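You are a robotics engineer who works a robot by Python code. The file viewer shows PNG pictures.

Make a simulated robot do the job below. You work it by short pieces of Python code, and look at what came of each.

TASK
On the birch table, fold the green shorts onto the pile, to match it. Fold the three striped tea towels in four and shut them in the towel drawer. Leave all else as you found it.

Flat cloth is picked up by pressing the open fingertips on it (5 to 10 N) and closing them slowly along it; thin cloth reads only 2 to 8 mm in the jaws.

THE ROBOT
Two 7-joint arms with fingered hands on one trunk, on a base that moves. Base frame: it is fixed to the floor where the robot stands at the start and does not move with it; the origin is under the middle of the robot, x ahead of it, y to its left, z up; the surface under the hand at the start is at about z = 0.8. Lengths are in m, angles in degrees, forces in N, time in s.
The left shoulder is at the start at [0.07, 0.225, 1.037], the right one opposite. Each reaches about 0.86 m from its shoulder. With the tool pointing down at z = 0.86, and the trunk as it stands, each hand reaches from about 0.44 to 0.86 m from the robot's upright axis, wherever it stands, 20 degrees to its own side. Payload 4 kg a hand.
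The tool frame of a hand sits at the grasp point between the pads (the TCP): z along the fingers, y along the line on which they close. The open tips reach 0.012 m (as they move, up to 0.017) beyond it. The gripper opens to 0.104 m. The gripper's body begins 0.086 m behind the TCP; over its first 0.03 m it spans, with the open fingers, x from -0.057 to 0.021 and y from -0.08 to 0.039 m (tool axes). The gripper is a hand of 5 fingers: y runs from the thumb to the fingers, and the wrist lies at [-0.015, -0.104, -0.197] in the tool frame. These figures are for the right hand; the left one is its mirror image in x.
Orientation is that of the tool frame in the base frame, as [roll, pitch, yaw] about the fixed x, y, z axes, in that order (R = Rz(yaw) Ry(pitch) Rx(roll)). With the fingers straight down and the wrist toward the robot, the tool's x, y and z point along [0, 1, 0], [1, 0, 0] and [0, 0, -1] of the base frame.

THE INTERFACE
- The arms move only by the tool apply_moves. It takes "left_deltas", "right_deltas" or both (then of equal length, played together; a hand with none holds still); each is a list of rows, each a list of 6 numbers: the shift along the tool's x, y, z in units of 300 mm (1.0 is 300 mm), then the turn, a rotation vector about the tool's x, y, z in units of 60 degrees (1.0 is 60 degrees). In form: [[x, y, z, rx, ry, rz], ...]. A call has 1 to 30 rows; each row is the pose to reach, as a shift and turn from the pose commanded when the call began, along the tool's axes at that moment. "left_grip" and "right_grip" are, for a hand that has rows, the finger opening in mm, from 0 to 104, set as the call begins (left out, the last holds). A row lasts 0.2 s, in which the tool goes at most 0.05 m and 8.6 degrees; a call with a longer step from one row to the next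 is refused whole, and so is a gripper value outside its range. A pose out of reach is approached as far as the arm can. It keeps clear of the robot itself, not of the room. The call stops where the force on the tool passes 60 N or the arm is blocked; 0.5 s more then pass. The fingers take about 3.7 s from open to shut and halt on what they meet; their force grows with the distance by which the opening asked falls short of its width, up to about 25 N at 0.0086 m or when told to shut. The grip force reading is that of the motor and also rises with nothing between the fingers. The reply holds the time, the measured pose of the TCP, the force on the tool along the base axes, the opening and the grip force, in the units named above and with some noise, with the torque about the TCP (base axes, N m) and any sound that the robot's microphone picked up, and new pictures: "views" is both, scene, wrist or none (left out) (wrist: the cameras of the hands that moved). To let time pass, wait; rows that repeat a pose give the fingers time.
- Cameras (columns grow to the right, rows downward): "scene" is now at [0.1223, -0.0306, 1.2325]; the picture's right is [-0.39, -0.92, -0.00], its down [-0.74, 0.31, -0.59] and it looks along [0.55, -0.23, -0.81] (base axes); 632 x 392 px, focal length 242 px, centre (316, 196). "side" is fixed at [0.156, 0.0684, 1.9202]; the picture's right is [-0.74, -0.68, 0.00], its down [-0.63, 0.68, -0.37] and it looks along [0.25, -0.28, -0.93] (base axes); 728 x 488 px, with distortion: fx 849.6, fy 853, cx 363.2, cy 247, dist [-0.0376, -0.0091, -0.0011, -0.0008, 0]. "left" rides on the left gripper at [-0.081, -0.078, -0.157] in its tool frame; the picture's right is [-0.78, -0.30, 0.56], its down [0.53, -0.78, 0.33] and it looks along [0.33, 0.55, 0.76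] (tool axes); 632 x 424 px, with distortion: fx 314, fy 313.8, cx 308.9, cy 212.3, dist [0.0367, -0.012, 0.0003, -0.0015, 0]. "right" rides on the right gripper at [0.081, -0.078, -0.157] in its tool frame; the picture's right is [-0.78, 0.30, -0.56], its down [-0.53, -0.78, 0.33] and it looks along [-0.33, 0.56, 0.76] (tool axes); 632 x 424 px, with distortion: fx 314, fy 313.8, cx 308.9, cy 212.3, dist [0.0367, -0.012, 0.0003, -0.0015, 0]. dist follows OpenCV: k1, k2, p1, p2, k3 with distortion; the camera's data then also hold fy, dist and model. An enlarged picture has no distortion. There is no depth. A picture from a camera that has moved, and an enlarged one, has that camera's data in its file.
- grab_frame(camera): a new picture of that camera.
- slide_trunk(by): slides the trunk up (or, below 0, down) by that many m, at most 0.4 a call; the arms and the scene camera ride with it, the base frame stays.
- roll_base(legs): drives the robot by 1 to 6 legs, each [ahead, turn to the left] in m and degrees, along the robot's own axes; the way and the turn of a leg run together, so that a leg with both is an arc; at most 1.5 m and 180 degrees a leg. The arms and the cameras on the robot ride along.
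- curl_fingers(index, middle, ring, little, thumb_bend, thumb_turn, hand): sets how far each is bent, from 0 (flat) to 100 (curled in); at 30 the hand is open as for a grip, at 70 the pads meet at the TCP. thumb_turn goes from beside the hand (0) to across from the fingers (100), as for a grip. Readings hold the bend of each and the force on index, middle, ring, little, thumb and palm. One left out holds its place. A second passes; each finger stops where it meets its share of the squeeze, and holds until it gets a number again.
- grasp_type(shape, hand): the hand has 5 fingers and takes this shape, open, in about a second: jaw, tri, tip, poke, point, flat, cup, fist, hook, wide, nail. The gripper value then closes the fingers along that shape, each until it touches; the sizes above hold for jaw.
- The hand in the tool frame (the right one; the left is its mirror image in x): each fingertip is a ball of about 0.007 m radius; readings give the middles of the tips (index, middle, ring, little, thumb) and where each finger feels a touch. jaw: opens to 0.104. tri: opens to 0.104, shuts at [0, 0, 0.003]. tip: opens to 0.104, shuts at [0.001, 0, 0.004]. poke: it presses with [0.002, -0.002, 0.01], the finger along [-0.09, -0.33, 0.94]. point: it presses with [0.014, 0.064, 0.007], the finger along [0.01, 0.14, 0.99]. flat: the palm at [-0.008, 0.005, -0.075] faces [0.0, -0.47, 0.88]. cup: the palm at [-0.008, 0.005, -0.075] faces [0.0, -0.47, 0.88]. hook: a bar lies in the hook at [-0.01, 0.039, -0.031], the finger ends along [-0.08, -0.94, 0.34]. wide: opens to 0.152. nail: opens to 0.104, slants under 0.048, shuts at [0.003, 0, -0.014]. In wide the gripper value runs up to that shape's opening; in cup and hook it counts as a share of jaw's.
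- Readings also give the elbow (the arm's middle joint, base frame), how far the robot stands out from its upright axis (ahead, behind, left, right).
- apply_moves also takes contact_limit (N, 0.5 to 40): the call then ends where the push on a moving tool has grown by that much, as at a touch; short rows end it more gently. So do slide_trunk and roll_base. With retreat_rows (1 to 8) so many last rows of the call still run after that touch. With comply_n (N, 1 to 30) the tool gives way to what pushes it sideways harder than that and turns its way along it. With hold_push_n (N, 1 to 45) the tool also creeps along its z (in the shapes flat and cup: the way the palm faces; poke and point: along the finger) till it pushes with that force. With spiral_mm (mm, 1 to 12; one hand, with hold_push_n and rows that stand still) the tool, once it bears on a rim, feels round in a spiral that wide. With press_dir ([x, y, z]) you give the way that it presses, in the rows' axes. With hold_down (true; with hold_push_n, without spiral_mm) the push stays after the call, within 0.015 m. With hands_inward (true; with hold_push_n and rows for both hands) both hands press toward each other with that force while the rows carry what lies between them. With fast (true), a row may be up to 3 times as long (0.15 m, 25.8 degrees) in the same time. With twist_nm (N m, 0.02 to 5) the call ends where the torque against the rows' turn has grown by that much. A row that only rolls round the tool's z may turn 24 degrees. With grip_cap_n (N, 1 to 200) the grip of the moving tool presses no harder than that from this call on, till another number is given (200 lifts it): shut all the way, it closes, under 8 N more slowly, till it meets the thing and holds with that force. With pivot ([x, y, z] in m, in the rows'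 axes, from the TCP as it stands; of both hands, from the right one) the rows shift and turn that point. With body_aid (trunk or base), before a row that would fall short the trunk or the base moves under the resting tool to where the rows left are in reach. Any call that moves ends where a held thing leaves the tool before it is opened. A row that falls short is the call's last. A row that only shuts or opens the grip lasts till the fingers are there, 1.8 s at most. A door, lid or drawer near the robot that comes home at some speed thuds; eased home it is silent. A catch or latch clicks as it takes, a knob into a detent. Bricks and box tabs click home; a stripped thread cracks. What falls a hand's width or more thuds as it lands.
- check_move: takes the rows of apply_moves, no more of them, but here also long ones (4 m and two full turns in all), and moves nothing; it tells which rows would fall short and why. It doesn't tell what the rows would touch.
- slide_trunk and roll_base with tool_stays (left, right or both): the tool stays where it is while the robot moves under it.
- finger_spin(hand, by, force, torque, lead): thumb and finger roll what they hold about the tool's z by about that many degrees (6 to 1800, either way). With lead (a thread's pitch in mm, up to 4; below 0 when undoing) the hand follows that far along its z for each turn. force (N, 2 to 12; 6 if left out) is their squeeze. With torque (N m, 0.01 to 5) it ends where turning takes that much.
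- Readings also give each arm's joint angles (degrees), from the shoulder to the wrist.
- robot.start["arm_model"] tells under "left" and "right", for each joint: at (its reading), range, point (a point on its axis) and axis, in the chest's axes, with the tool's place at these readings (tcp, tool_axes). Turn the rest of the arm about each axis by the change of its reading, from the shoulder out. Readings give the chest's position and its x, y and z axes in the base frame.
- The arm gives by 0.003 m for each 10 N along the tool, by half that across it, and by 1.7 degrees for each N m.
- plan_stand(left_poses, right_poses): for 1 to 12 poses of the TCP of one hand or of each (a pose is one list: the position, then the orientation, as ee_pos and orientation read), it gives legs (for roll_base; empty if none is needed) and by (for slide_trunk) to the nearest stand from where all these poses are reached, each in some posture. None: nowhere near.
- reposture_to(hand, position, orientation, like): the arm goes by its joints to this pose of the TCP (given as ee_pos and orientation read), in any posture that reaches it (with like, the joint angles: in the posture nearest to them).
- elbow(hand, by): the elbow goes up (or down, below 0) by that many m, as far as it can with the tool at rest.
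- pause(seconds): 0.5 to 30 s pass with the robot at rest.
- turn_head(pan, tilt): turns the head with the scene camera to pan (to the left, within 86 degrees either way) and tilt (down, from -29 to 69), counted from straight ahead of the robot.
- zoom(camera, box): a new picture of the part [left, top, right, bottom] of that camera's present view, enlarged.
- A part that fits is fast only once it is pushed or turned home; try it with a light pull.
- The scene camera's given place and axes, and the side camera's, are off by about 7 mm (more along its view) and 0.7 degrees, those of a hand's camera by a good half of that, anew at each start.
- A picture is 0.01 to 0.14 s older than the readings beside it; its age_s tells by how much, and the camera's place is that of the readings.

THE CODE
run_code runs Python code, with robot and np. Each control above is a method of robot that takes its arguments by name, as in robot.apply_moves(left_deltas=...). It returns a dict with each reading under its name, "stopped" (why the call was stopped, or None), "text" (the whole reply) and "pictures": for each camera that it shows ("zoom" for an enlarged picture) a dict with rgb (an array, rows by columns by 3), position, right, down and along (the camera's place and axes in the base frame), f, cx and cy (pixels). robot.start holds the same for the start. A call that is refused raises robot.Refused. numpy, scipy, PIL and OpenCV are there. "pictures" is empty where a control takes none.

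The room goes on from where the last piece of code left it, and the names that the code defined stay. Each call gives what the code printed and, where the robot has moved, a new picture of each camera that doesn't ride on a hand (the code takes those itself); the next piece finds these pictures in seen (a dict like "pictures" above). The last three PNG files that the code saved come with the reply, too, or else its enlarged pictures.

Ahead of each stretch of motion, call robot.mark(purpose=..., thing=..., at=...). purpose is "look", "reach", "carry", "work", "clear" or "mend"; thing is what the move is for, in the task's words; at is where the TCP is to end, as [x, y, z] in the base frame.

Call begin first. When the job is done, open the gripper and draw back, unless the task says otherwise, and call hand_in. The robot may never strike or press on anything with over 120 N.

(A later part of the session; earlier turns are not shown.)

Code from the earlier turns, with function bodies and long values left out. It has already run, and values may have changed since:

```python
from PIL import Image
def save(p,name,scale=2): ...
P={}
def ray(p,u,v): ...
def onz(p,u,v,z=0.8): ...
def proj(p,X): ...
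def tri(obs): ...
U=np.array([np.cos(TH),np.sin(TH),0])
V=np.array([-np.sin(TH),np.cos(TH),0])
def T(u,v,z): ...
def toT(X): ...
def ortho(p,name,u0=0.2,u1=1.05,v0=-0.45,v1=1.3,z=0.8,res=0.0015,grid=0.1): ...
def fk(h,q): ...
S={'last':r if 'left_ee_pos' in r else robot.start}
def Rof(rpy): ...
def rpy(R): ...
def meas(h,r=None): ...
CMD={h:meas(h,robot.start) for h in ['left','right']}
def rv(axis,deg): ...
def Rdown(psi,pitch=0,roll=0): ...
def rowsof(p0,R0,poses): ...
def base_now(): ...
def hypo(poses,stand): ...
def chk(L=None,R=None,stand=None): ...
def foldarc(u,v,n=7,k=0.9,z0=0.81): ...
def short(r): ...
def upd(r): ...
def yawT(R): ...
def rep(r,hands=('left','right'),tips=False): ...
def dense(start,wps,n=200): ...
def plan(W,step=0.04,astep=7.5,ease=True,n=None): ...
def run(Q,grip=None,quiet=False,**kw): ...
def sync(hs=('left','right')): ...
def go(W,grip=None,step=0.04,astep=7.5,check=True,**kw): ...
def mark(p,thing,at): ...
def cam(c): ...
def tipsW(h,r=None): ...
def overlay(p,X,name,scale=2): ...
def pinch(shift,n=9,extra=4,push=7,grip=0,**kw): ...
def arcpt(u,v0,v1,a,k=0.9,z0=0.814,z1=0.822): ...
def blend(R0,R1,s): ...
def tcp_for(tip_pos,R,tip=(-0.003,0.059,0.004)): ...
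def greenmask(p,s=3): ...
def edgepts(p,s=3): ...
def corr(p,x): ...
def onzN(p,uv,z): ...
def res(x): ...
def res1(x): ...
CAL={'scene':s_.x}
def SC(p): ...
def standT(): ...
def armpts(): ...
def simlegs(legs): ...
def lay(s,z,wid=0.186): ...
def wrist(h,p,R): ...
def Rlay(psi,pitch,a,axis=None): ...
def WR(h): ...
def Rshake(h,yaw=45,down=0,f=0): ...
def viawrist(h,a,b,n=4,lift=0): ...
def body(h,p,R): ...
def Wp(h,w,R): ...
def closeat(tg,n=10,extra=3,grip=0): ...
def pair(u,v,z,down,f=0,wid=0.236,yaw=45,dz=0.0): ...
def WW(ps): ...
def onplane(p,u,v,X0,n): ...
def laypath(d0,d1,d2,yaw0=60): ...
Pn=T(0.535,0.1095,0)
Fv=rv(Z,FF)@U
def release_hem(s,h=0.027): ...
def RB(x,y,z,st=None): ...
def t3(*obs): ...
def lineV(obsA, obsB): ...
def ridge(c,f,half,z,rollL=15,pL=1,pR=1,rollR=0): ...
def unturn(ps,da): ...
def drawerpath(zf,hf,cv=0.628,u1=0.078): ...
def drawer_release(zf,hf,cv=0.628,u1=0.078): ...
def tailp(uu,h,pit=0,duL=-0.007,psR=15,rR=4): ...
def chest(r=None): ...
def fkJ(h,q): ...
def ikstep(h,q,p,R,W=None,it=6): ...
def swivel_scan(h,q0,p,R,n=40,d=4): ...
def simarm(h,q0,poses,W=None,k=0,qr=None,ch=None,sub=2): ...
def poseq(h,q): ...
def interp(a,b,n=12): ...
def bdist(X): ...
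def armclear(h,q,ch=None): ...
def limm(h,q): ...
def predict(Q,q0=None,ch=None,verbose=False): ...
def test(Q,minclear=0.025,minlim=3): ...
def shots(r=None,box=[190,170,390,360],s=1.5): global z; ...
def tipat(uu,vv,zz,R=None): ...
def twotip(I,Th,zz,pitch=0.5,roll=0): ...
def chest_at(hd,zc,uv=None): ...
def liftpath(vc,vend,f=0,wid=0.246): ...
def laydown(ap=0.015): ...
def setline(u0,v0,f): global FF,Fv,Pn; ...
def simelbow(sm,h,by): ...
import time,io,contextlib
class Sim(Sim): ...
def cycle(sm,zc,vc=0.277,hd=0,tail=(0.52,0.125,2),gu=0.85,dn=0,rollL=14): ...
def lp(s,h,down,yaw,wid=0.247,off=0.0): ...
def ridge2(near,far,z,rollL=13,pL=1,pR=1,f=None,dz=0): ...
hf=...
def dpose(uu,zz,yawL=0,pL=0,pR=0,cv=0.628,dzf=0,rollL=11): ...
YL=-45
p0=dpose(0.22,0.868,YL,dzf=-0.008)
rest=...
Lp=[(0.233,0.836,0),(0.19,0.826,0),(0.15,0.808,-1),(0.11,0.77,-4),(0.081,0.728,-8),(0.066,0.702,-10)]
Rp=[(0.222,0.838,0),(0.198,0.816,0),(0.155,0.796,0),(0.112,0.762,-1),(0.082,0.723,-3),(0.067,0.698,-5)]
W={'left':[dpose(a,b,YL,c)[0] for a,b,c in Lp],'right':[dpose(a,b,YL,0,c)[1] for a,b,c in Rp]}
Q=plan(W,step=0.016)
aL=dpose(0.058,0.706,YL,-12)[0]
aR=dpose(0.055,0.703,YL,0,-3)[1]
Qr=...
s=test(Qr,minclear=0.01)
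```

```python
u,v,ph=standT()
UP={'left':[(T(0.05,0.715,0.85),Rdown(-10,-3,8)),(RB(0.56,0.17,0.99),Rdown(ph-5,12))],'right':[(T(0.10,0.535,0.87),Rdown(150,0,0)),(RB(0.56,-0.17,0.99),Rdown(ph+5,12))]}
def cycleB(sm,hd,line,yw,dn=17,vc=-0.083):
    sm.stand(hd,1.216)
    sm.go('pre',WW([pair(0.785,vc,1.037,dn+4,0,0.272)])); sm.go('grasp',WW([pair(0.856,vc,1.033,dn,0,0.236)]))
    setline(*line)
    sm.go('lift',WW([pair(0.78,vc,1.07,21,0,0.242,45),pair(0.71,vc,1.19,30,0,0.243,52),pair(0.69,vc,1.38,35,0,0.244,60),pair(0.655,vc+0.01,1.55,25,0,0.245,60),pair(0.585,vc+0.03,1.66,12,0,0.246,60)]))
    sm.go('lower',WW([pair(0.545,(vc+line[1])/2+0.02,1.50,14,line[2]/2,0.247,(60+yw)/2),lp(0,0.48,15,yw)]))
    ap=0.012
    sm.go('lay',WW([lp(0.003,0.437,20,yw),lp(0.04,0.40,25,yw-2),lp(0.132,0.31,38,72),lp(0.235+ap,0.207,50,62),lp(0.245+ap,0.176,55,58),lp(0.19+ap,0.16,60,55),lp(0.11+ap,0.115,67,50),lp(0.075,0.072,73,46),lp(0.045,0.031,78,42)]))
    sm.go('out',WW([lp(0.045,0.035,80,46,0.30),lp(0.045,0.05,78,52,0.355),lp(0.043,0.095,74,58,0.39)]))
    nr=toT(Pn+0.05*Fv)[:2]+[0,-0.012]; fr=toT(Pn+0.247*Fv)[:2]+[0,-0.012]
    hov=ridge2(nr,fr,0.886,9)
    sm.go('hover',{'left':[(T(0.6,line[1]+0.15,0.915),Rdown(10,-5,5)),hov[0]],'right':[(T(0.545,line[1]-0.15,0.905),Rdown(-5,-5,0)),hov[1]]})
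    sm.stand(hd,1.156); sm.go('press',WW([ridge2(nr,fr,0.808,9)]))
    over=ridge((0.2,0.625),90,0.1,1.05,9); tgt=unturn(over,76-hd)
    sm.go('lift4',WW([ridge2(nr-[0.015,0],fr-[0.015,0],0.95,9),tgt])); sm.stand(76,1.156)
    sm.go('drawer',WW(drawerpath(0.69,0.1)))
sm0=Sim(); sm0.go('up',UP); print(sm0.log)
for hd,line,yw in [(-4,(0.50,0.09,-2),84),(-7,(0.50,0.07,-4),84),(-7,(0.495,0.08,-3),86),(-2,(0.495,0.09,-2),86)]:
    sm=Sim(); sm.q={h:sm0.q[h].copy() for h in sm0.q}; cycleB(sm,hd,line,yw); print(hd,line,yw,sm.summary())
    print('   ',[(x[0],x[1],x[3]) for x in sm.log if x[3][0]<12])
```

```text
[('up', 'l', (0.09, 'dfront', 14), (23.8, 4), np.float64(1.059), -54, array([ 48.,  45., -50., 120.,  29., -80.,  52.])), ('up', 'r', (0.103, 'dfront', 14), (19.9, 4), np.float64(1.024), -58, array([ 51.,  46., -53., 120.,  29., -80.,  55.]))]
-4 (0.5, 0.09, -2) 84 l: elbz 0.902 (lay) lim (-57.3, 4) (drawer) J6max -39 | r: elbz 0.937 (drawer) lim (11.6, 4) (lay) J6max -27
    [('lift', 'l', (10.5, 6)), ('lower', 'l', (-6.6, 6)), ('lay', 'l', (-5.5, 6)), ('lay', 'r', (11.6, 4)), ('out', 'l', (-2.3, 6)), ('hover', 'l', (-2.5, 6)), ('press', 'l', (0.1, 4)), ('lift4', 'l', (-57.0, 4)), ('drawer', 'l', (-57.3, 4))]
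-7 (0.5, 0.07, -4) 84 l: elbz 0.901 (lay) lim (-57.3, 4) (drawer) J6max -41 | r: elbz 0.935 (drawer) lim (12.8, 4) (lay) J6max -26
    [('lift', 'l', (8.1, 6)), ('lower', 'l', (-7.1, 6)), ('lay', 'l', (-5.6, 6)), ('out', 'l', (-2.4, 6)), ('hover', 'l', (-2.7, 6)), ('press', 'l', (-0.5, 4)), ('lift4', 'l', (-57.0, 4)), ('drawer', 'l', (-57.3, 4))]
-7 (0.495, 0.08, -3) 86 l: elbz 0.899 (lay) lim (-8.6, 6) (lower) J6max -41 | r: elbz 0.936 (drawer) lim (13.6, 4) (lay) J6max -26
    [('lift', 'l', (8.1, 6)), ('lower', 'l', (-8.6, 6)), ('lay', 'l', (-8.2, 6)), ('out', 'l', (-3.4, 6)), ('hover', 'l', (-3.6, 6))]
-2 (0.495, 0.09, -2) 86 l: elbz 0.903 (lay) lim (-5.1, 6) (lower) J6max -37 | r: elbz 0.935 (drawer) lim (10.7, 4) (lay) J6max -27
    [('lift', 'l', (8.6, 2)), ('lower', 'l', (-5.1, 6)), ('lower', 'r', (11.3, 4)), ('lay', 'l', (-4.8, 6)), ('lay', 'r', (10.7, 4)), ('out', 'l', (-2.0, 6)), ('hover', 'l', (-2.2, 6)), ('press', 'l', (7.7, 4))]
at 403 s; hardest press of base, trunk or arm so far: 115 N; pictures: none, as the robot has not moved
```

```python
def linefor(hd,d,side,frel):
    c=np.array([u,v])+d*np.array([np.cos(np.radians(hd)),np.sin(np.radians(hd))])+side*np.array([-np.sin(np.radians(hd)),np.cos(np.radians(hd))]); return (c[0],c[1],hd+frel)
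for el,hd,d,side,frel,yw in [(0,-12,0.46,0.03,4,82),(0.06,-12,0.46,0.03,4,82),(0.06,-12,0.455,0.05,5,84),(0.1,-10,0.455,0.05,5,84),(0.06,-14,0.455,0.08,8,84),(0,-14,0.455,0.08,8,84)]:
    sm=Sim(); sm.q={h:sm0.q[h].copy() for h in sm0.q}
    with contextlib.redirect_stdout(io.StringIO()):
        if el: simelbow(sm,'left',el)
    line=linefor(hd,d,side,frel); cycleB(sm,hd,line,yw); print(el,hd,np.round(line,3),yw,sm.summary())
    print('   ',[(x[0],x[1],x[3]) for x in sm.log if x[3][0]<14])
```

```text
0 -12 [ 0.496  0.041 -8.   ] 82 l: elbz 0.899 (lay) lim (-8.4, 6) (lower) J6max -44 | r: elbz 0.937 (drawer) lim (11.9, 4) (lay) J6max -24
    [('lift', 'l', (4.4, 6)), ('lower', 'l', (-8.4, 6)), ('lower', 'r', (12.4, 4)), ('lay', 'l', (-6.2, 6)), ('lay', 'r', (11.9, 4)), ('out', 'l', (-2.6, 6)), ('hover', 'l', (-3.2, 6)), ('press', 'l', (13.5, 4))]
0.06 -12 [ 0.496  0.041 -8.   ] 82 l: elbz 0.907 (lay) lim (5.2, 6) (lower) J6max -48 | r: elbz 0.937 (drawer) lim (11.9, 4) (lay) J6max -24
    [('lift', 'l', (9.9, 6)), ('lower', 'l', (5.2, 6)), ('lower', 'r', (12.4, 4)), ('lay', 'l', (6.3, 4)), ('lay', 'r', (11.9, 4)), ('out', 'l', (8.7, 6)), ('hover', 'l', (5.2, 6)), ('press', 'l', (13.5, 4))]
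0.06 -12 [ 0.495  0.062 -7.   ] 84 l: elbz 0.904 (lay) lim (4.8, 6) (lower) J6max -48 | r: elbz 0.94 (drawer) lim (12.6, 4) (lay) J6max -24
    [('lift', 'l', (9.9, 6)), ('lower', 'l', (4.8, 6)), ('lower', 'r', (13.2, 4)), ('lay', 'l', (7.3, 4)), ('lay', 'r', (12.6, 4)), ('out', 'l', (6.9, 6)), ('hover', 'l', (4.8, 6))]
0.1 -10 [ 0.497  0.078 -5.   ] 84 l: elbz 0.933 (lay) lim (7.3, 4) (lay) J6max -48 | r: elbz 0.94 (drawer) lim (12.6, 4) (lay) J6max -25
    [('lower', 'l', (7.9, 4)), ('lower', 'r', (13.2, 4)), ('lay', 'l', (7.3, 4)), ('lay', 'r', (12.6, 4)), ('hover', 'l', (11.9, 6))]
0.06 -14 [ 0.501  0.075 -6.   ] 84 l: elbz 0.901 (lay) lim (3.1, 6) (lower) J6max -49 | r: elbz 0.949 (drawer) lim (15.4, 4) (lay) J6max -23
    [('lift', 'l', (8.7, 6)), ('lower', 'l', (3.1, 6)), ('lay', 'l', (6.8, 4)), ('out', 'l', (5.8, 6)), ('hover', 'l', (4.4, 6))]
0 -14 [ 0.501  0.075 -6.   ] 84 l: elbz 0.897 (lay) lim (-13.5, 6) (lower) J6max -46 | r: elbz 0.949 (drawer) lim (15.4, 4) (lay) J6max -23
    [('lift', 'l', (2.9, 6)), ('lower', 'l', (-13.5, 6)), ('lay', 'l', (-13.2, 6)), ('out', 'l', (-5.1, 6)), ('hover', 'l', (-5.2, 6))]
at 403 s; hardest press of base, trunk or arm so far: 115 N; pictures: none, as the robot has not moved
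```

```python
mark('clear','yellow striped tea towel',RB(0.56,0.17,0.99))
r=go(UP,step=0.035,astep=8,quiet=True); print(r['stopped'])
z=robot.zoom(camera='scene',box=[215,200,365,340])['pictures']['zoom']; save(z,'b.png',1.8)
kw=dict(u0=-0.02,u1=0.26,v0=0.45,v1=0.79,z=0.68,res=0.0005,grid=0.02); ortho(SC(z),'o.png',**kw)
```

```text
None
at 407 s; hardest press of base, trunk or arm so far: 115 N; pictures: scene, side, b.png, o.png
```

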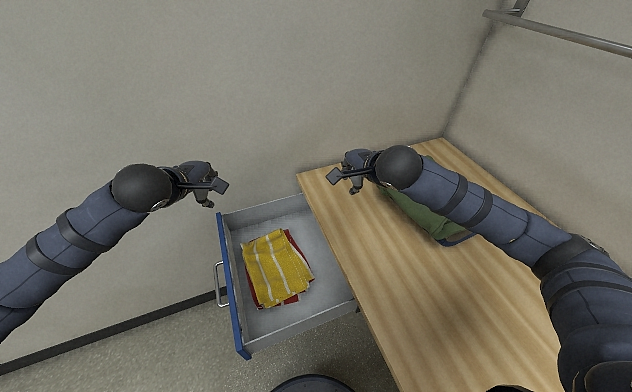

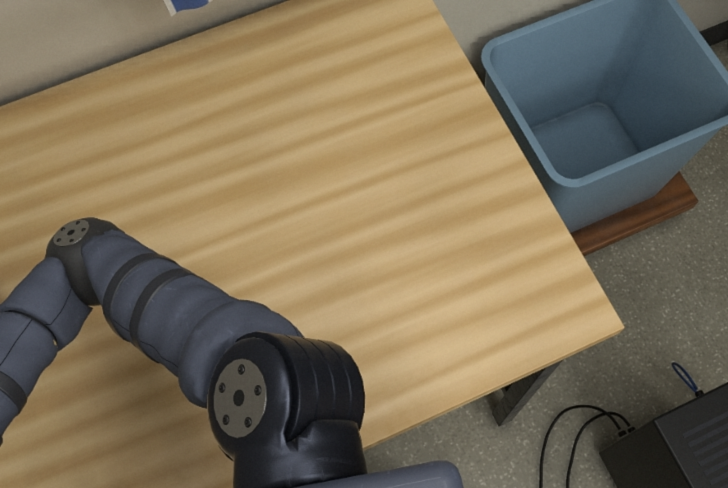

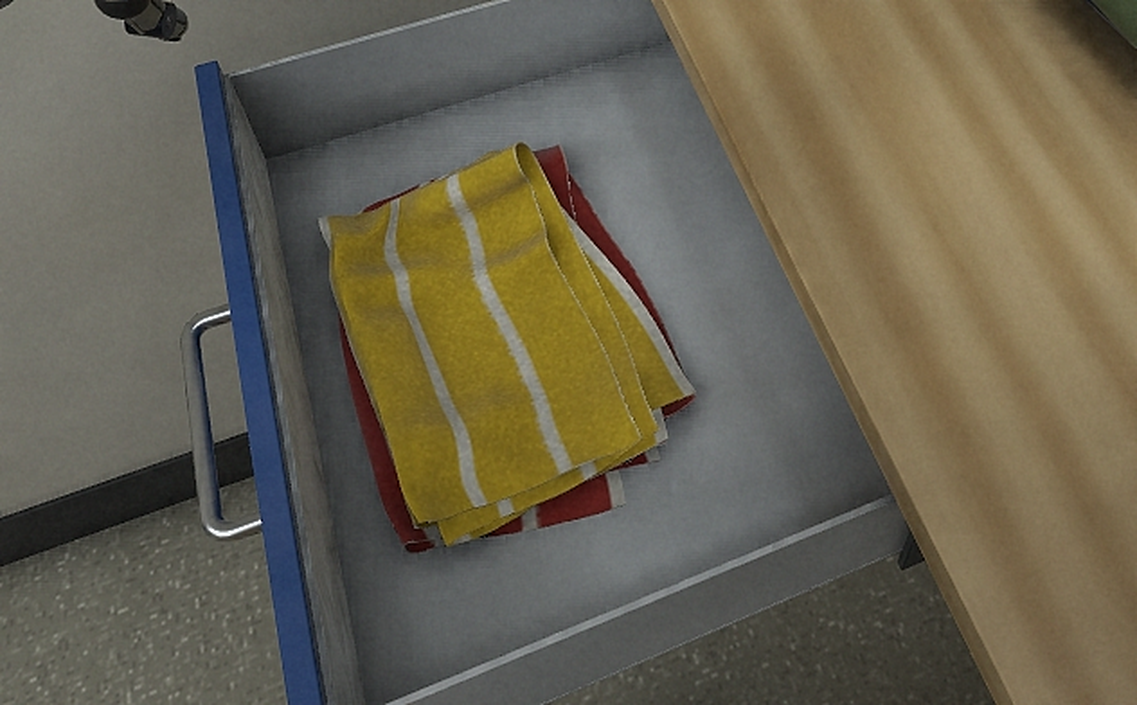

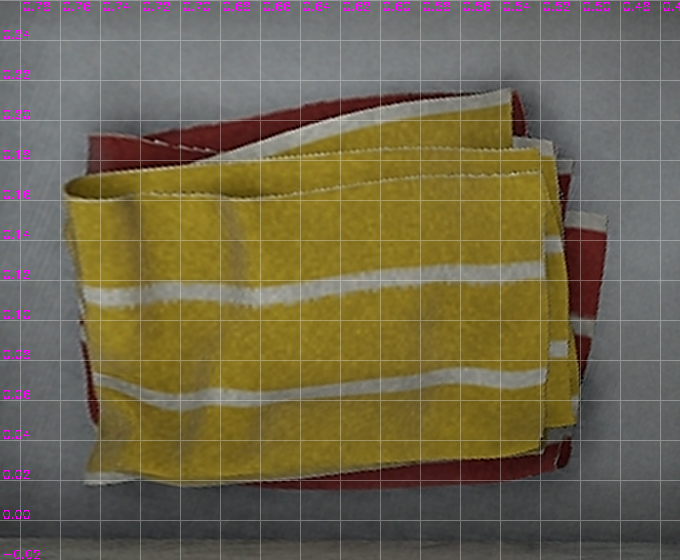

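```python
u,v,ph=standT(); print(u,v,ph)
print(simlegs([[0,-10-ph]]))
mark('reach','blue striped tea towel',T(0.785,0.05,1.037))
r=upd(robot.elbow(hand='left',by=0.12)); sync(); rep(r)
r=upd(robot.roll_base(legs=[[0,-10-ph]])); sync(); rep(r); print(standT())
P['sc']=cam('scene'); P['sd']=cam('side'); save(P['sc'],'a.png',2); save(P['sd'],'b.png',2)
```

```text
0.03988870439627299 0.10781939186244167 75.60000000000001
{'end': array([  0.04 ,   0.108, -10.   ]), 'maxv': np.float64(0.761), 'maxu': np.float64(0.691), 'base_maxu': np.float64(0.04), 'base_minv': np.float64(0.108)}
t 409.0 stopped: None
  left T [0.0141 0.6934 0.9901] err mm [0.2 0.2 0.3] ang 0.0 F [-0.4 -0.9  0.8] gap 0.0307 gf 0.0 [0.0, 0.0, 0.0, 0.0, 0.0, 0.1] q [79.7, 53.4, -88.1, 120.0, 35.5, -67.1, 72.4] elb [-0.35  0.5   1.18]
  right T [0.3437 0.6073 0.9897] err mm [ 0.1  0.3 -0.4] ang 0.0 F [-0.5 -1.2 -0.2] gap 0.031 gf 0.0 [0.0, 0.0, 0.0, 0.0, 0.0, 0.0] q [50.2, 45.4, -52.5, 120.4, 29.0, -79.8, 54.5] elb [0.54 0.25 1.07]
  * hardest press of base, trunk or arm so far : 115 N
  * stops so far : 1
t 413.2 stopped: None
  left T [0.6268 0.1696 0.9895] err mm [-0.1  0.9 -0.2] ang 0.0 F [ 0.4 -1.   0. ] gap 0.0307 gf 0.0 [0.0, 0.0, 0.0, 0.1, 0.0, 0.0] q [79.5, 53.5, -87.9, 120.1, 35.5, -67.1, 72.2] elb [0.41 0.52 1.18]
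  right T [ 0.5604 -0.165   0.9898] err mm [ 0.5  1.  -0.1] ang 0.0 F [-0.5  0.7  0.3] gap 0.031 gf 0.0 [0.0, 0.0, 0.0, 0.1, 0.1, 0.0] q [50.2, 45.3, -52.5, 120.3, 29.0, -79.8, 54.4] elb [ 0.22 -0.38  1.07]
  * hardest press of base, trunk or arm so far : 115 N
  * stops so far : 1
(np.float64(0.04232905488314326), np.float64(0.10743901113050067), np.float64(-10.999999999999996))
at 413 s; hardest press of base, trunk or arm so far: 115 N; pictures: scene, side, a.png, b.png
```

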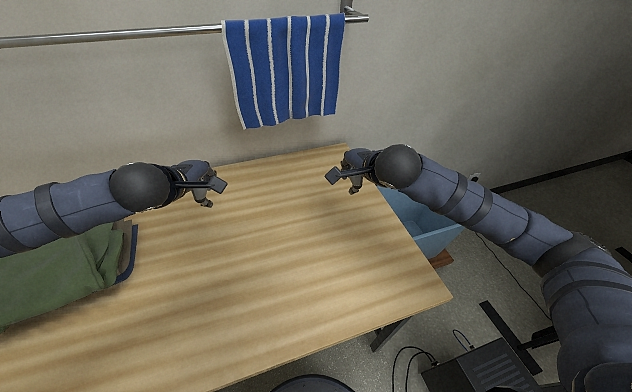

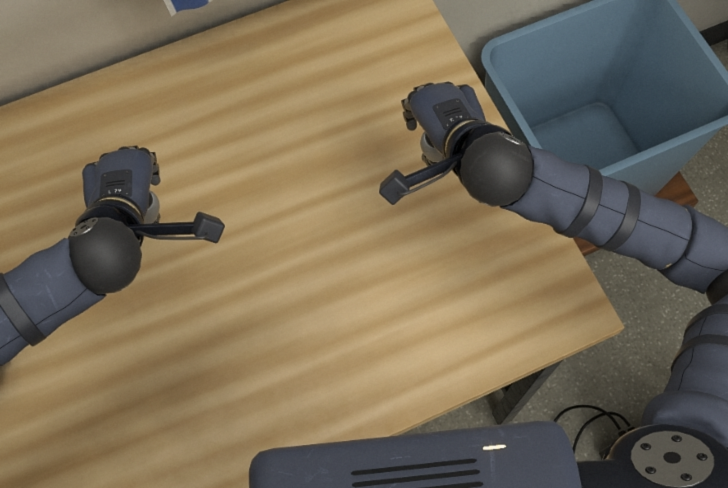

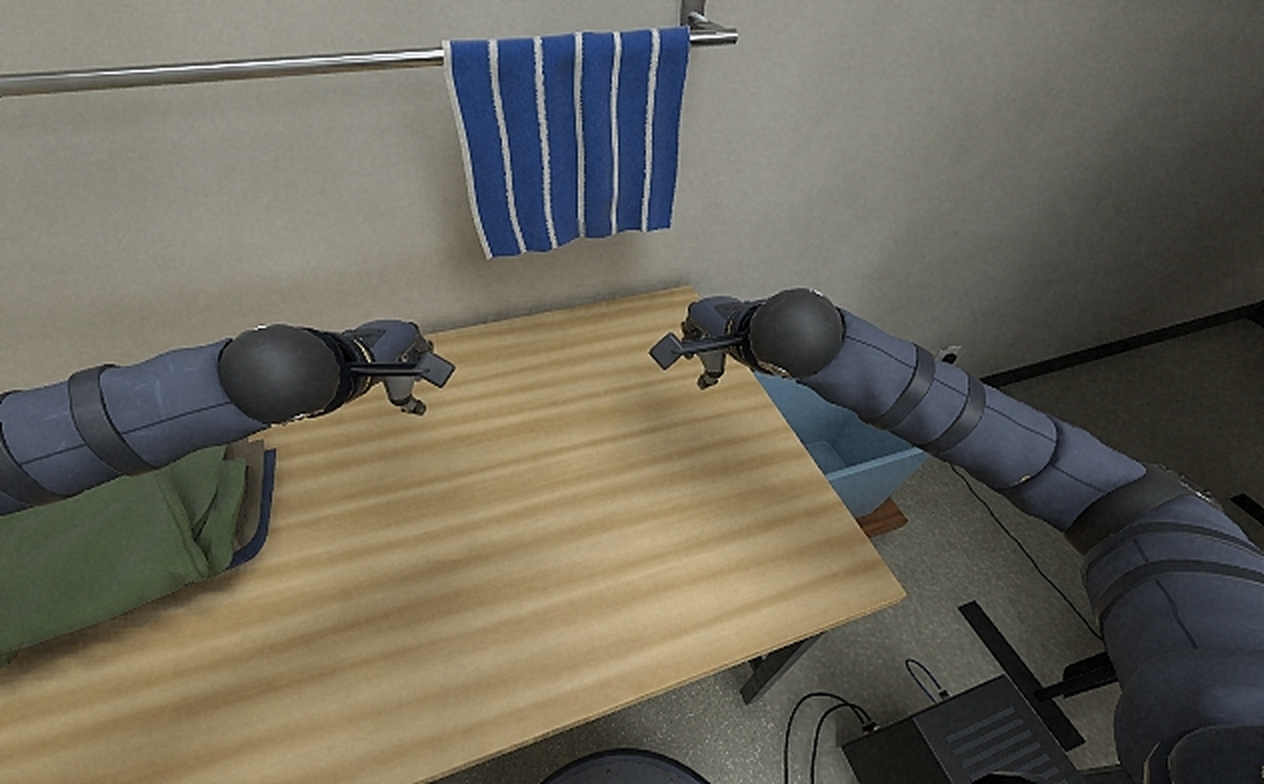

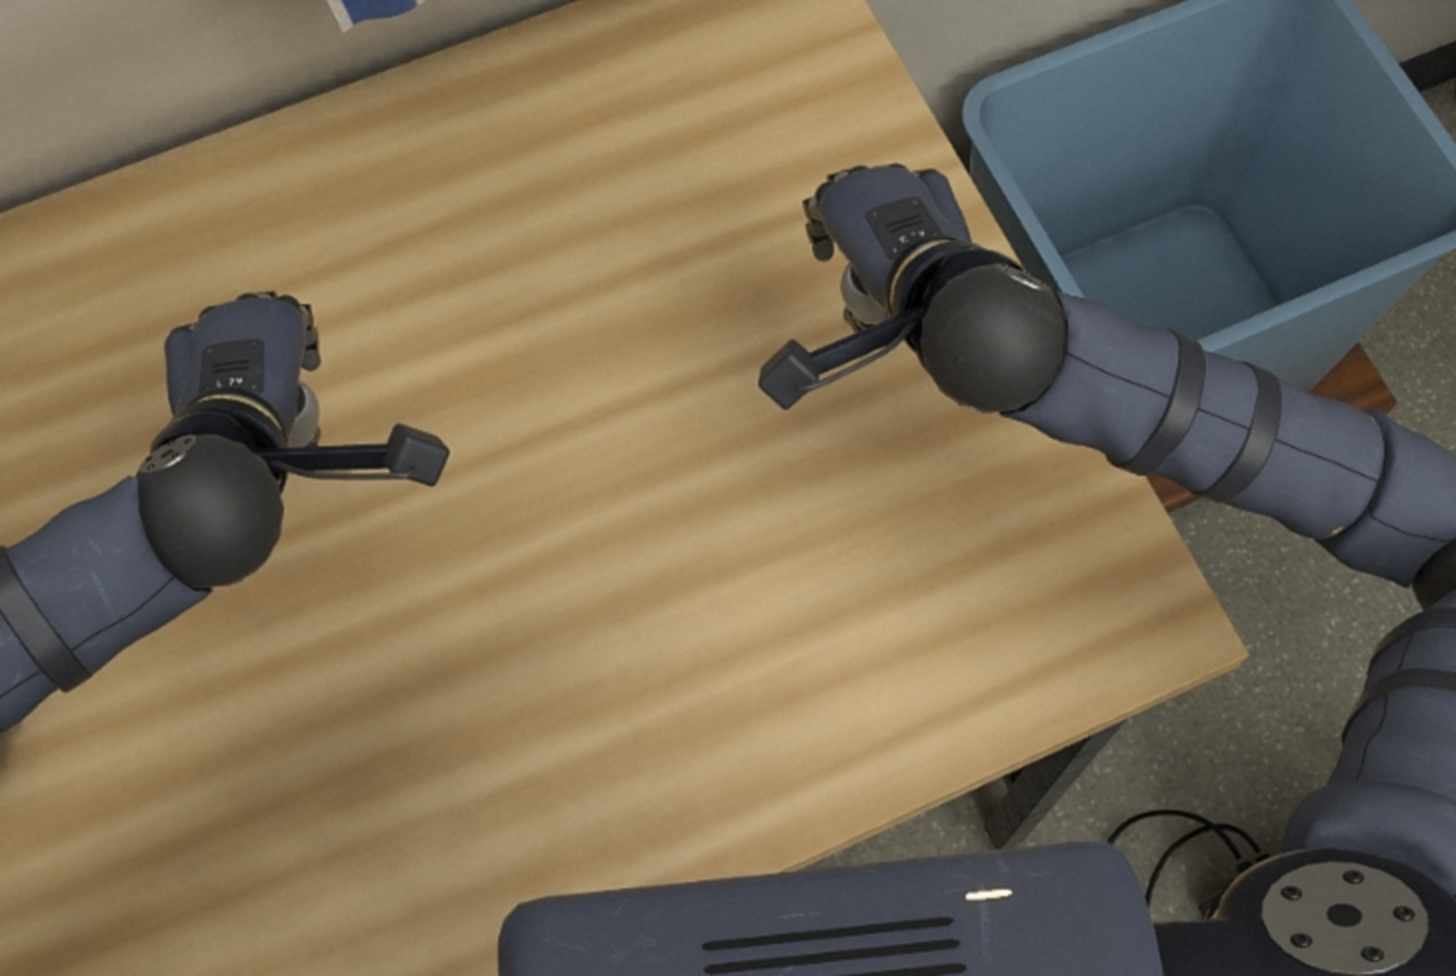

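```python
z=robot.zoom(camera='scene',box=[205,0,375,150])['pictures']['zoom']; save(z,'a.png',1.5); P['z1']=z
z2=robot.zoom(camera='side',box=[140,0,240,60])['pictures']['zoom']; save(z2,'b.png',1); P['z2']=z2
print(z['rgb'].shape,z2['rgb'].shape)
P['l']=cam('left');P['r']=cam('right')
im=np.concatenate([P['l']['rgb'],P['r']['rgb']],1); Image.fromarray(im.astype(np.uint8)).save('c.png')
print(CAL.keys())
```

```text
(392, 632, 3) (485, 728, 3)
dict_keys(['scene'])
at 413 s; hardest press of base, trunk or arm so far: 115 N; pictures: a.png, b.png, c.png
```

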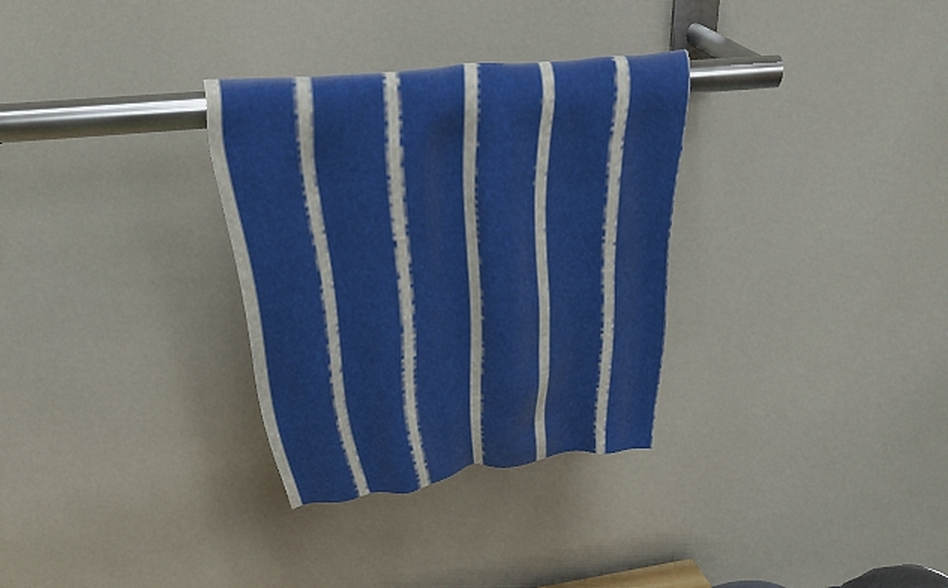

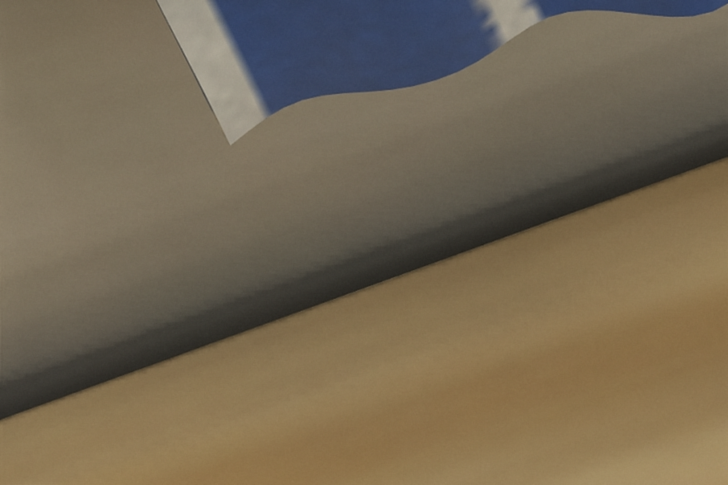

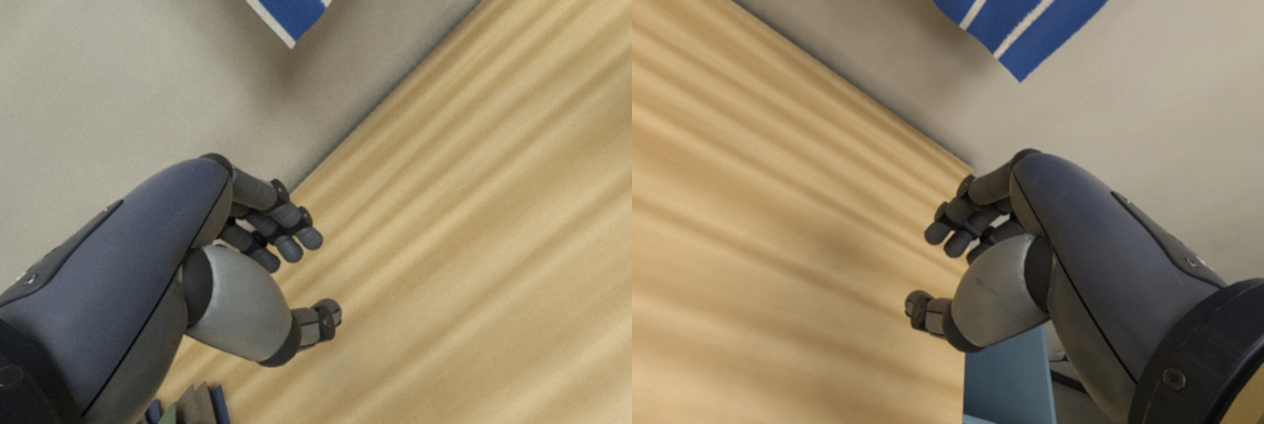

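```python
zs=SC(P['z1'])
print('BL',t3((zs,1.5,293,509),(P['z2'],1,230,145)), t3((zs,1.5,293,509),(P['l'],1,292,49)), t3((zs,1.5,293,509),(P['z2'],1,230,145),(P['l'],1,292,49)))
print('BR',t3((zs,1.5,652,449),(P['r'],1,1020-632,82)))
for nm,x,y in [('BL',293,509),('BR',652,449),('TL',205,80),('TR',688,50)]:
    print(nm,toT(onplane(zs,(x+.5)/1.5-.5,(y+.5)/1.5-.5,T(0.85,0,1),U)).round(4))
sm=Sim(); sm.log=None
cycleB(sm,-11,(0.497,0.078,-5),84); sm.show(); print(sm.summary())
```

```text
BL (array([0.8446, 0.0644, 1.0144]), array([0., 0.])) (array([0.8294, 0.0616, 1.021 ]), array([0.0036, 0.0036])) (array([0.8413, 0.0619, 1.0162]), array([0.0025, 0.0031, 0.0055]))
BR (array([ 0.8214, -0.2228,  1.0282]), array([0.0018, 0.0018]))
BL [0.85   0.0644 1.0111]
BR [ 0.85   -0.2336  1.0112]
TL [0.85   0.0562 1.2847]
TR [ 0.85   -0.2379  1.2834]
pre l (0.127, 'pile', 4) (13.7, 7) 1.051 -61 [ 56.  25. -61.  89.  -1. -63. 158.]
pre r (0.158, 'table', 4) (25.5, 4) 1.021 -39 [ 47.  23. -25.  69.  43. -39.  85.]
grasp l (0.127, 'rail', 12) (12.0, 7) 1.053 -49 [ 60.  17. -61.  67.  -6. -49. 160.]
grasp r (0.127, 'rail', 12) (35.8, 2) 1.028 -25 [ 59.  13. -29.  42.  56. -25.  67.]
lift l (0.137, 'pile', 4) (13.0, 7) 1.061 -54 [123.  13. -37.  72.  45. -97. 124.]
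lift r (0.138, 'rail', 12) (24.9, 6) 1.032 -29 [120.  20. -22.  50.  63. -88.  89.]
lower l (0.15, 'table', 4) (7.0, 4) 1.013 -78 [ 31.  40.  16. 137.  79. -78. 107.]
lower r (0.159, 'table', 4) (13.5, 4) 1.021 -75 [ 44.  28.  -8. 131.  70. -75. 107.]
lay l (0.068, 'table', 14) (6.4, 4) 0.949 -75 [ 17.  32. -26. 112.  34. -98. 130.]
lay r (0.068, 'table', 14) (13.0, 4) 0.954 -71 [ 31.  21. -42. 101.  33. -97. 129.]
out l (0.069, 'table', 14) (18.9, 6) 0.954 -87 [  6.  44.  -4. 115.  59. -87. 116.]
out r (0.069, 'table', 14) (19.2, 6) 0.956 -89 [ 26.  33. -25. 107.  55. -90. 116.]
hover l (0.083, 'pile', 14) (13.4, 6) 0.984 -60 [ 67.  11. -56.  37.  86. -66. -74.]
hover r (0.119, 'table', 14) (23.3, 6) 0.973 -63 [ 59.  17. -68.  82.  84. -67. -42.]
press l (0.053, 'table', 14) (32.1, 4) 1.036 -65 [ 67.   9. -56.  34.  87. -65. -77.]
press r (0.051, 'table', 14) (39.9, 2) 0.99 -66 [ 57.  17. -68.  81.  83. -66. -44.]
lift4 l (0.074, 'table', 14) (33.9, 2) 1.041 -67 [ 82.  15. -57.  70.  81. -77. -29.]
lift4 r (0.073, 'table', 14) (25.5, 6) 0.998 -67 [ 74.  33. -53. 104. 105. -90. -33.]
drawer l (0.027, 'dfront', 14) (37.4, 2) 0.976 -54 [ 52.  26. -65.  66.  75. -54. -51.]
drawer r (0.065, 'dfront', 14) (26.7, 6) 0.938 -64 [ 47.  15. -74.  86.  71. -64. -44.]
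l: elbz 0.949 (lay) lim (6.4, 4) (lay) J6max -49 | r: elbz 0.938 (drawer) lim (13.0, 4) (lay) J6max -25
at 413 s; hardest press of base, trunk or arm so far: 115 N; pictures: none, as the robot has not moved
```

```python
vc=-0.083
pre=pair(0.78,vc,1.039,21,0,0.276)
mark('reach','blue striped tea towel',pre[0][0])
r=go(WW([pre]),grip={'left':56,'right':56},views='wrist')
print(S['pred'])
shots(r,[205,40,375,190],1.5)
```

```text
t 417.3 stopped: None
  left T [0.7795 0.055  1.0395] err mm [-0.5 -0.   0.5] ang 0.3 F [ 0.4  1.7 -1.5] gap 0.055 gf 0.0 [0.0, 0.0, 0.0, 0.0, 0.0, 0.0] q [52.2, 23.9, -55.4, 91.3, -2.6, -64.5, 153.6] elb [0.42 0.38 1.03]
  right T [ 0.7797 -0.2211  1.0388] err mm [-0.3 -0.1 -0.2] ang 0.3 F [0.6 2.3 2.4] gap 0.0544 gf 0.0 [0.0, 0.1, 0.0, 0.0, 0.1, 0.1] q [46.9, 23.4, -24.7, 71.4, 43.4, -39.8, 85.2] elb [ 0.28 -0.29  1.02]
  * left joints allow a turn about the tool's z of : [90.0, -140.0]
  * right joints allow a turn about the tool's z of : [80.0, -30.0]
  * hardest press of base, trunk or arm so far : 115 N
  * stops so far : 1
{'left': {'clear': (0.125, 'pile', 4), 'row': 14, 'lim': (13.6, 7), 'limrow': 14, 'q': array([ 56.,  26., -61.,  91.,  -1., -64., 158.]), 'elb': array([0.431, 0.391, 1.05 ]), 'minz': np.float64(1.05)}, 'right': {'clear': (0.156, 'table', 4), 'row': 13, 'lim': (25.4, 4), 'limrow': 0, 'q': array([ 47.,  23., -25.,  71.,  43., -40.,  86.]), 'elb': array([ 0.276, -0.294,  1.019]), 'minz': np.float64(1.019)}}
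at 417 s; hardest press of base, trunk or arm so far: 115 N; pictures: scene, side, right.png, left.png, a.png
```

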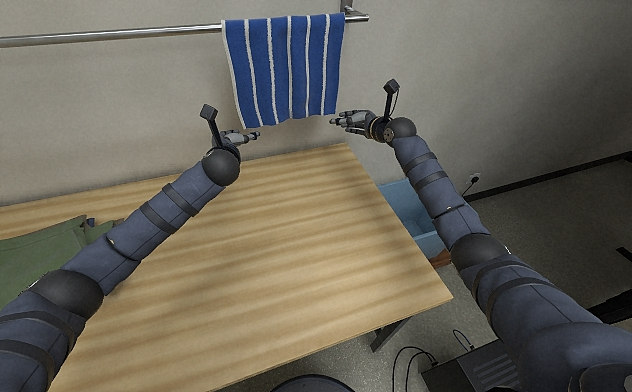

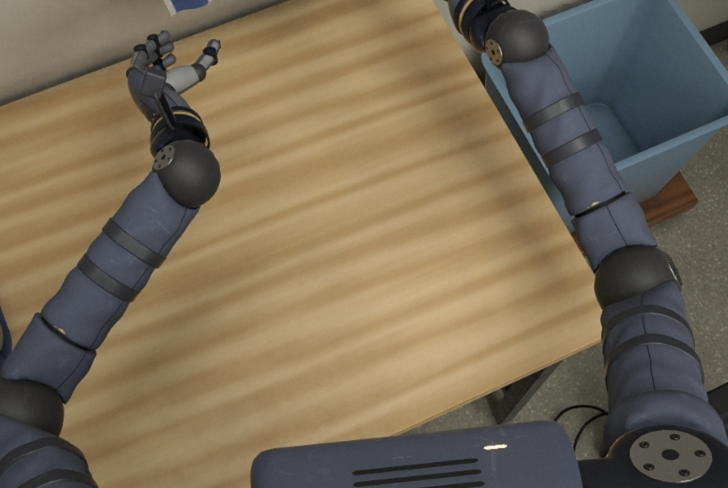

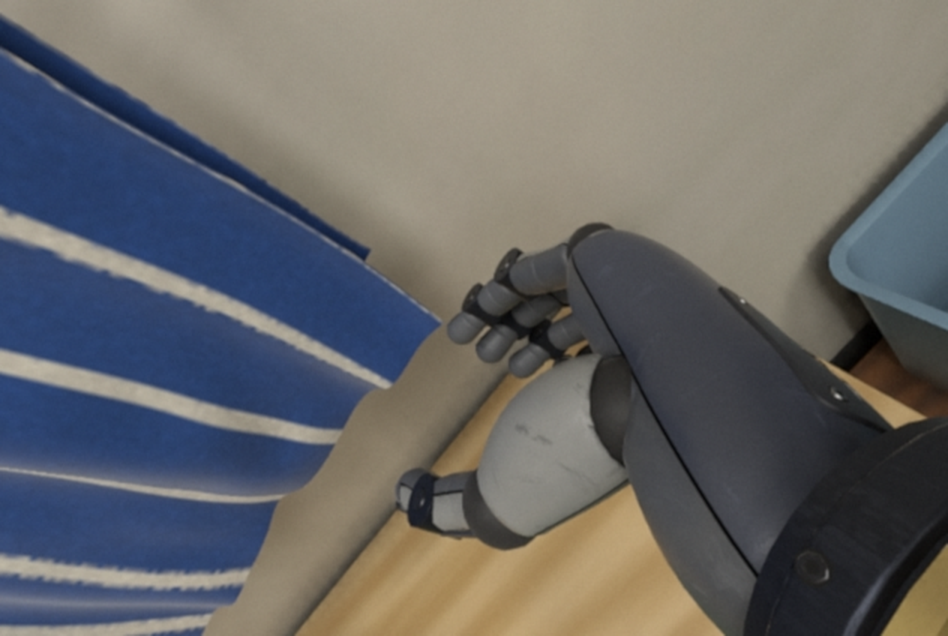

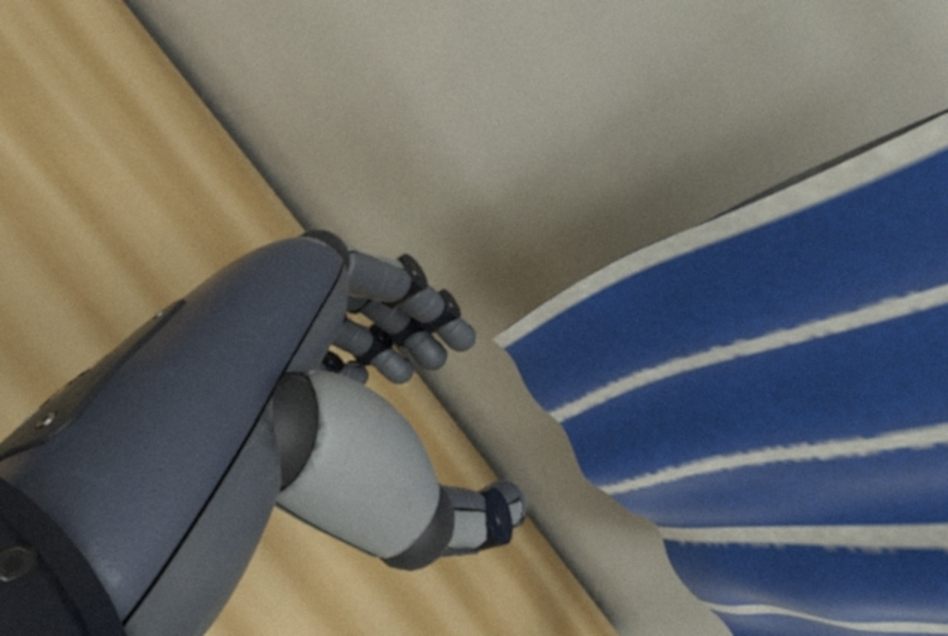

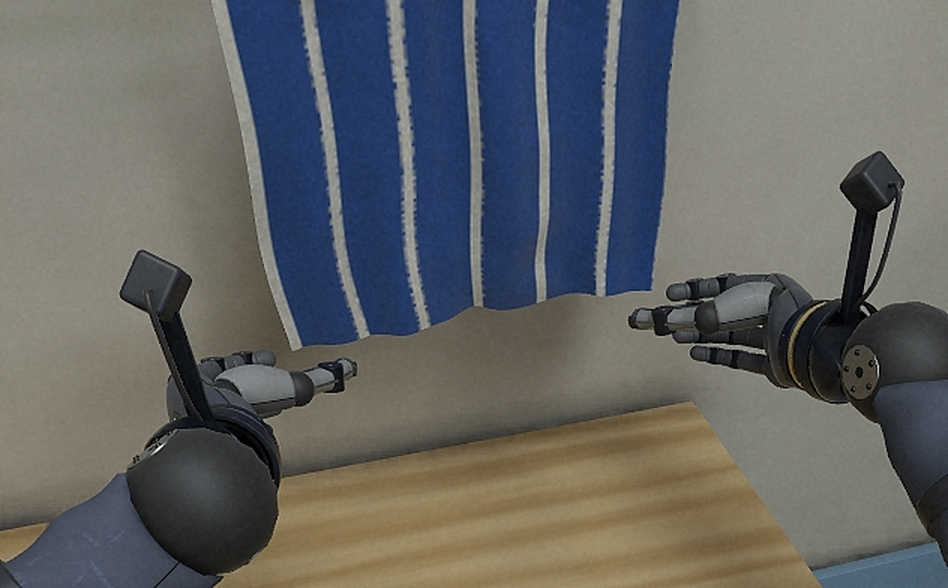

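```python
print('BL',t3((zs,1.5,293,509),(P['l'],1.5,493,340)), t3((zs,1.5,293,509),(P['z2'],1,230,145),(P['l'],1.5,493,340)),t3((P['z2'],1,230,145),(P['l'],1.5,493,340)))
print('BR',t3((zs,1.5,652,449),(P['r'],1.5,441,323)))
for vv in (-0.225,-0.235,-0.245):
    print('back hem',toT(onplane(P['r'],369/1.5,249/1.5,T(0.85,vv,1),V)).round(3))
print('front',toT(onplane(P['r'],441/1.5,323/1.5,T(0.85,-0.23,1),V)).round(3))
for h in ('left','right'): print(h,[toT(t).round(3) for t in tipsW(h)])
```

```text
BL (array([0.8287, 0.0625, 1.0274]), array([0.0034, 0.0034])) (array([0.8356, 0.0628, 1.0233]), array([0.0034, 0.0027, 0.0042])) (array([0.8259, 0.064 , 1.0353]), array([0.0024, 0.0024]))
BR (array([ 0.8485, -0.2317,  1.0148]), array([0.0024, 0.0024]))
back hem [ 0.969 -0.225  1.016]
back hem [ 0.91  -0.235  1.046]
back hem [ 0.852 -0.245  1.075]
front [ 0.855 -0.23   1.013]
left [array([0.807, 0.077, 1.035]), array([0.801, 0.077, 1.019]), array([0.794, 0.079, 1.006]), array([0.781, 0.091, 0.993]), array([0.758, 0.027, 1.047])]
right [array([ 0.807, -0.243,  1.035]), array([ 0.802, -0.243,  1.019]), array([ 0.792, -0.246,  1.004]), array([ 0.781, -0.256,  0.993]), array([ 0.758, -0.193,  1.047])]
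at 417 s; hardest press of base, trunk or arm so far: 115 N; pictures: none, as the robot has not moved
```

```python
for nm,a,b,c in [('s1',(212,620),(556,416),(364,494)),('s2',(248,576),(605,489),(425,487)),('s3',(283,497),(663,533),(477,464)),('s4',(338,436),(712,607),(542,459))]:
    print(nm,t3((P['r'],1.5,*a),(P['l'],1.5,*b)), t3((zs,1.5,*c),(P['l'],1.5,*b)), t3((zs,1.5,*c),(P['r'],1.5,*a)))
for zz in (1.010,1.015,1.02,1.025): print(zz,toT(onz(P['l'],493/1.5,340/1.5,zz)).round(4),toT(onz(P['r'],441/1.5,323/1.5,zz)).round(4))
```

```text
s1 (array([ 0.8502, -0.0013,  1.0165]), array([0.0004, 0.0004])) (array([0.8312, 0.0097, 1.0282]), array([0.0028, 0.0028])) (array([0.857 , 0.0085, 1.0105]), array([0.0008, 0.0008]))
s2 (array([ 0.8416, -0.048 ,  1.021 ]), array([0.0014, 0.0014])) (array([ 0.8264, -0.0362,  1.0285]), array([0.0027, 0.0027])) (array([ 0.8492, -0.0387,  1.014 ]), array([0.002, 0.002]))
s3 (array([ 0.8537, -0.0954,  1.0258]), array([0.0017, 0.0017])) (array([ 0.8374, -0.0802,  1.0335]), array([0.0022, 0.0022])) (array([ 0.8647, -0.0856,  1.0173]), array([0.002, 0.002]))
s4 (array([ 0.8477, -0.1475,  1.0259]), array([0.0013, 0.0013])) (array([ 0.8346, -0.1323,  1.031 ]), array([0.0028, 0.0028])) (array([ 0.8601, -0.1392,  1.0153]), array([0.0023, 0.0023]))
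1.01 [0.8542 0.0536 1.01  ] [ 0.8579 -0.2292  1.01  ]
1.015 [0.8482 0.0553 1.015 ] [ 0.8517 -0.2307  1.015 ]
1.02 [0.8421 0.0571 1.02  ] [ 0.8455 -0.2322  1.02  ]
1.025 [0.836  0.0588 1.025 ] [ 0.8393 -0.2337  1.025 ]
at 417 s; hardest press of base, trunk or arm so far: 115 N; pictures: none, as the robot has not moved
```

```python
G={'left':T(0.846,0.035,1.037),'right':T(0.850,-0.206,1.036)}
W={}
for h,s in (('left',1),('right',-1)):
    R=Rshake(h,45,17)
    W[h]=[(G[h]-0.02*U+s*0.02*V,Rshake(h,45,18)),(G[h]+0.004*U+s*0.017*V,R),(G[h]+0.006*U-s*0.003*V,R)]
mark('reach','blue striped tea towel',G['left'])
r=go(W,step=0.018,views='wrist')
shots(r,[205,40,375,190],1.5)
```

```text
t 419.1 stopped: None
  left T [0.8522 0.032  1.0376] err mm [0.2 0.  0.6] ang 0.3 F [ 0.4  3.6 -0.3] gap 0.055 gf 0.1 [0.0, 0.1, 0.1, 0.0, 0.0, 0.1] q [56.0, 14.1, -52.3, 69.1, -9.0, -50.2, 152.8] elb [0.44 0.32 1.04]
  right T [ 0.8562 -0.2035  1.0359] err mm [ 0.2 -0.5 -0.1] ang 0.4 F [-0.4  1.4  1.4] gap 0.0544 gf 0.0 [0.0, 0.0, 0.1, 0.0, 0.1, 0.1] q [59.5, 12.7, -27.5, 42.7, 55.1, -26.3, 66.5] elb [ 0.34 -0.25  1.06]
  * left joints allow a turn about the tool's z of : [50.0, -130.0]
  * right joints allow a turn about the tool's z of : [40.0, -10.0]
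  * hardest press of base, trunk or arm so far : 115 N
  * stops so far : 1
at 419 s; hardest press of base, trunk or arm so far: 115 N; pictures: scene, side, right.png, left.png, a.png
```

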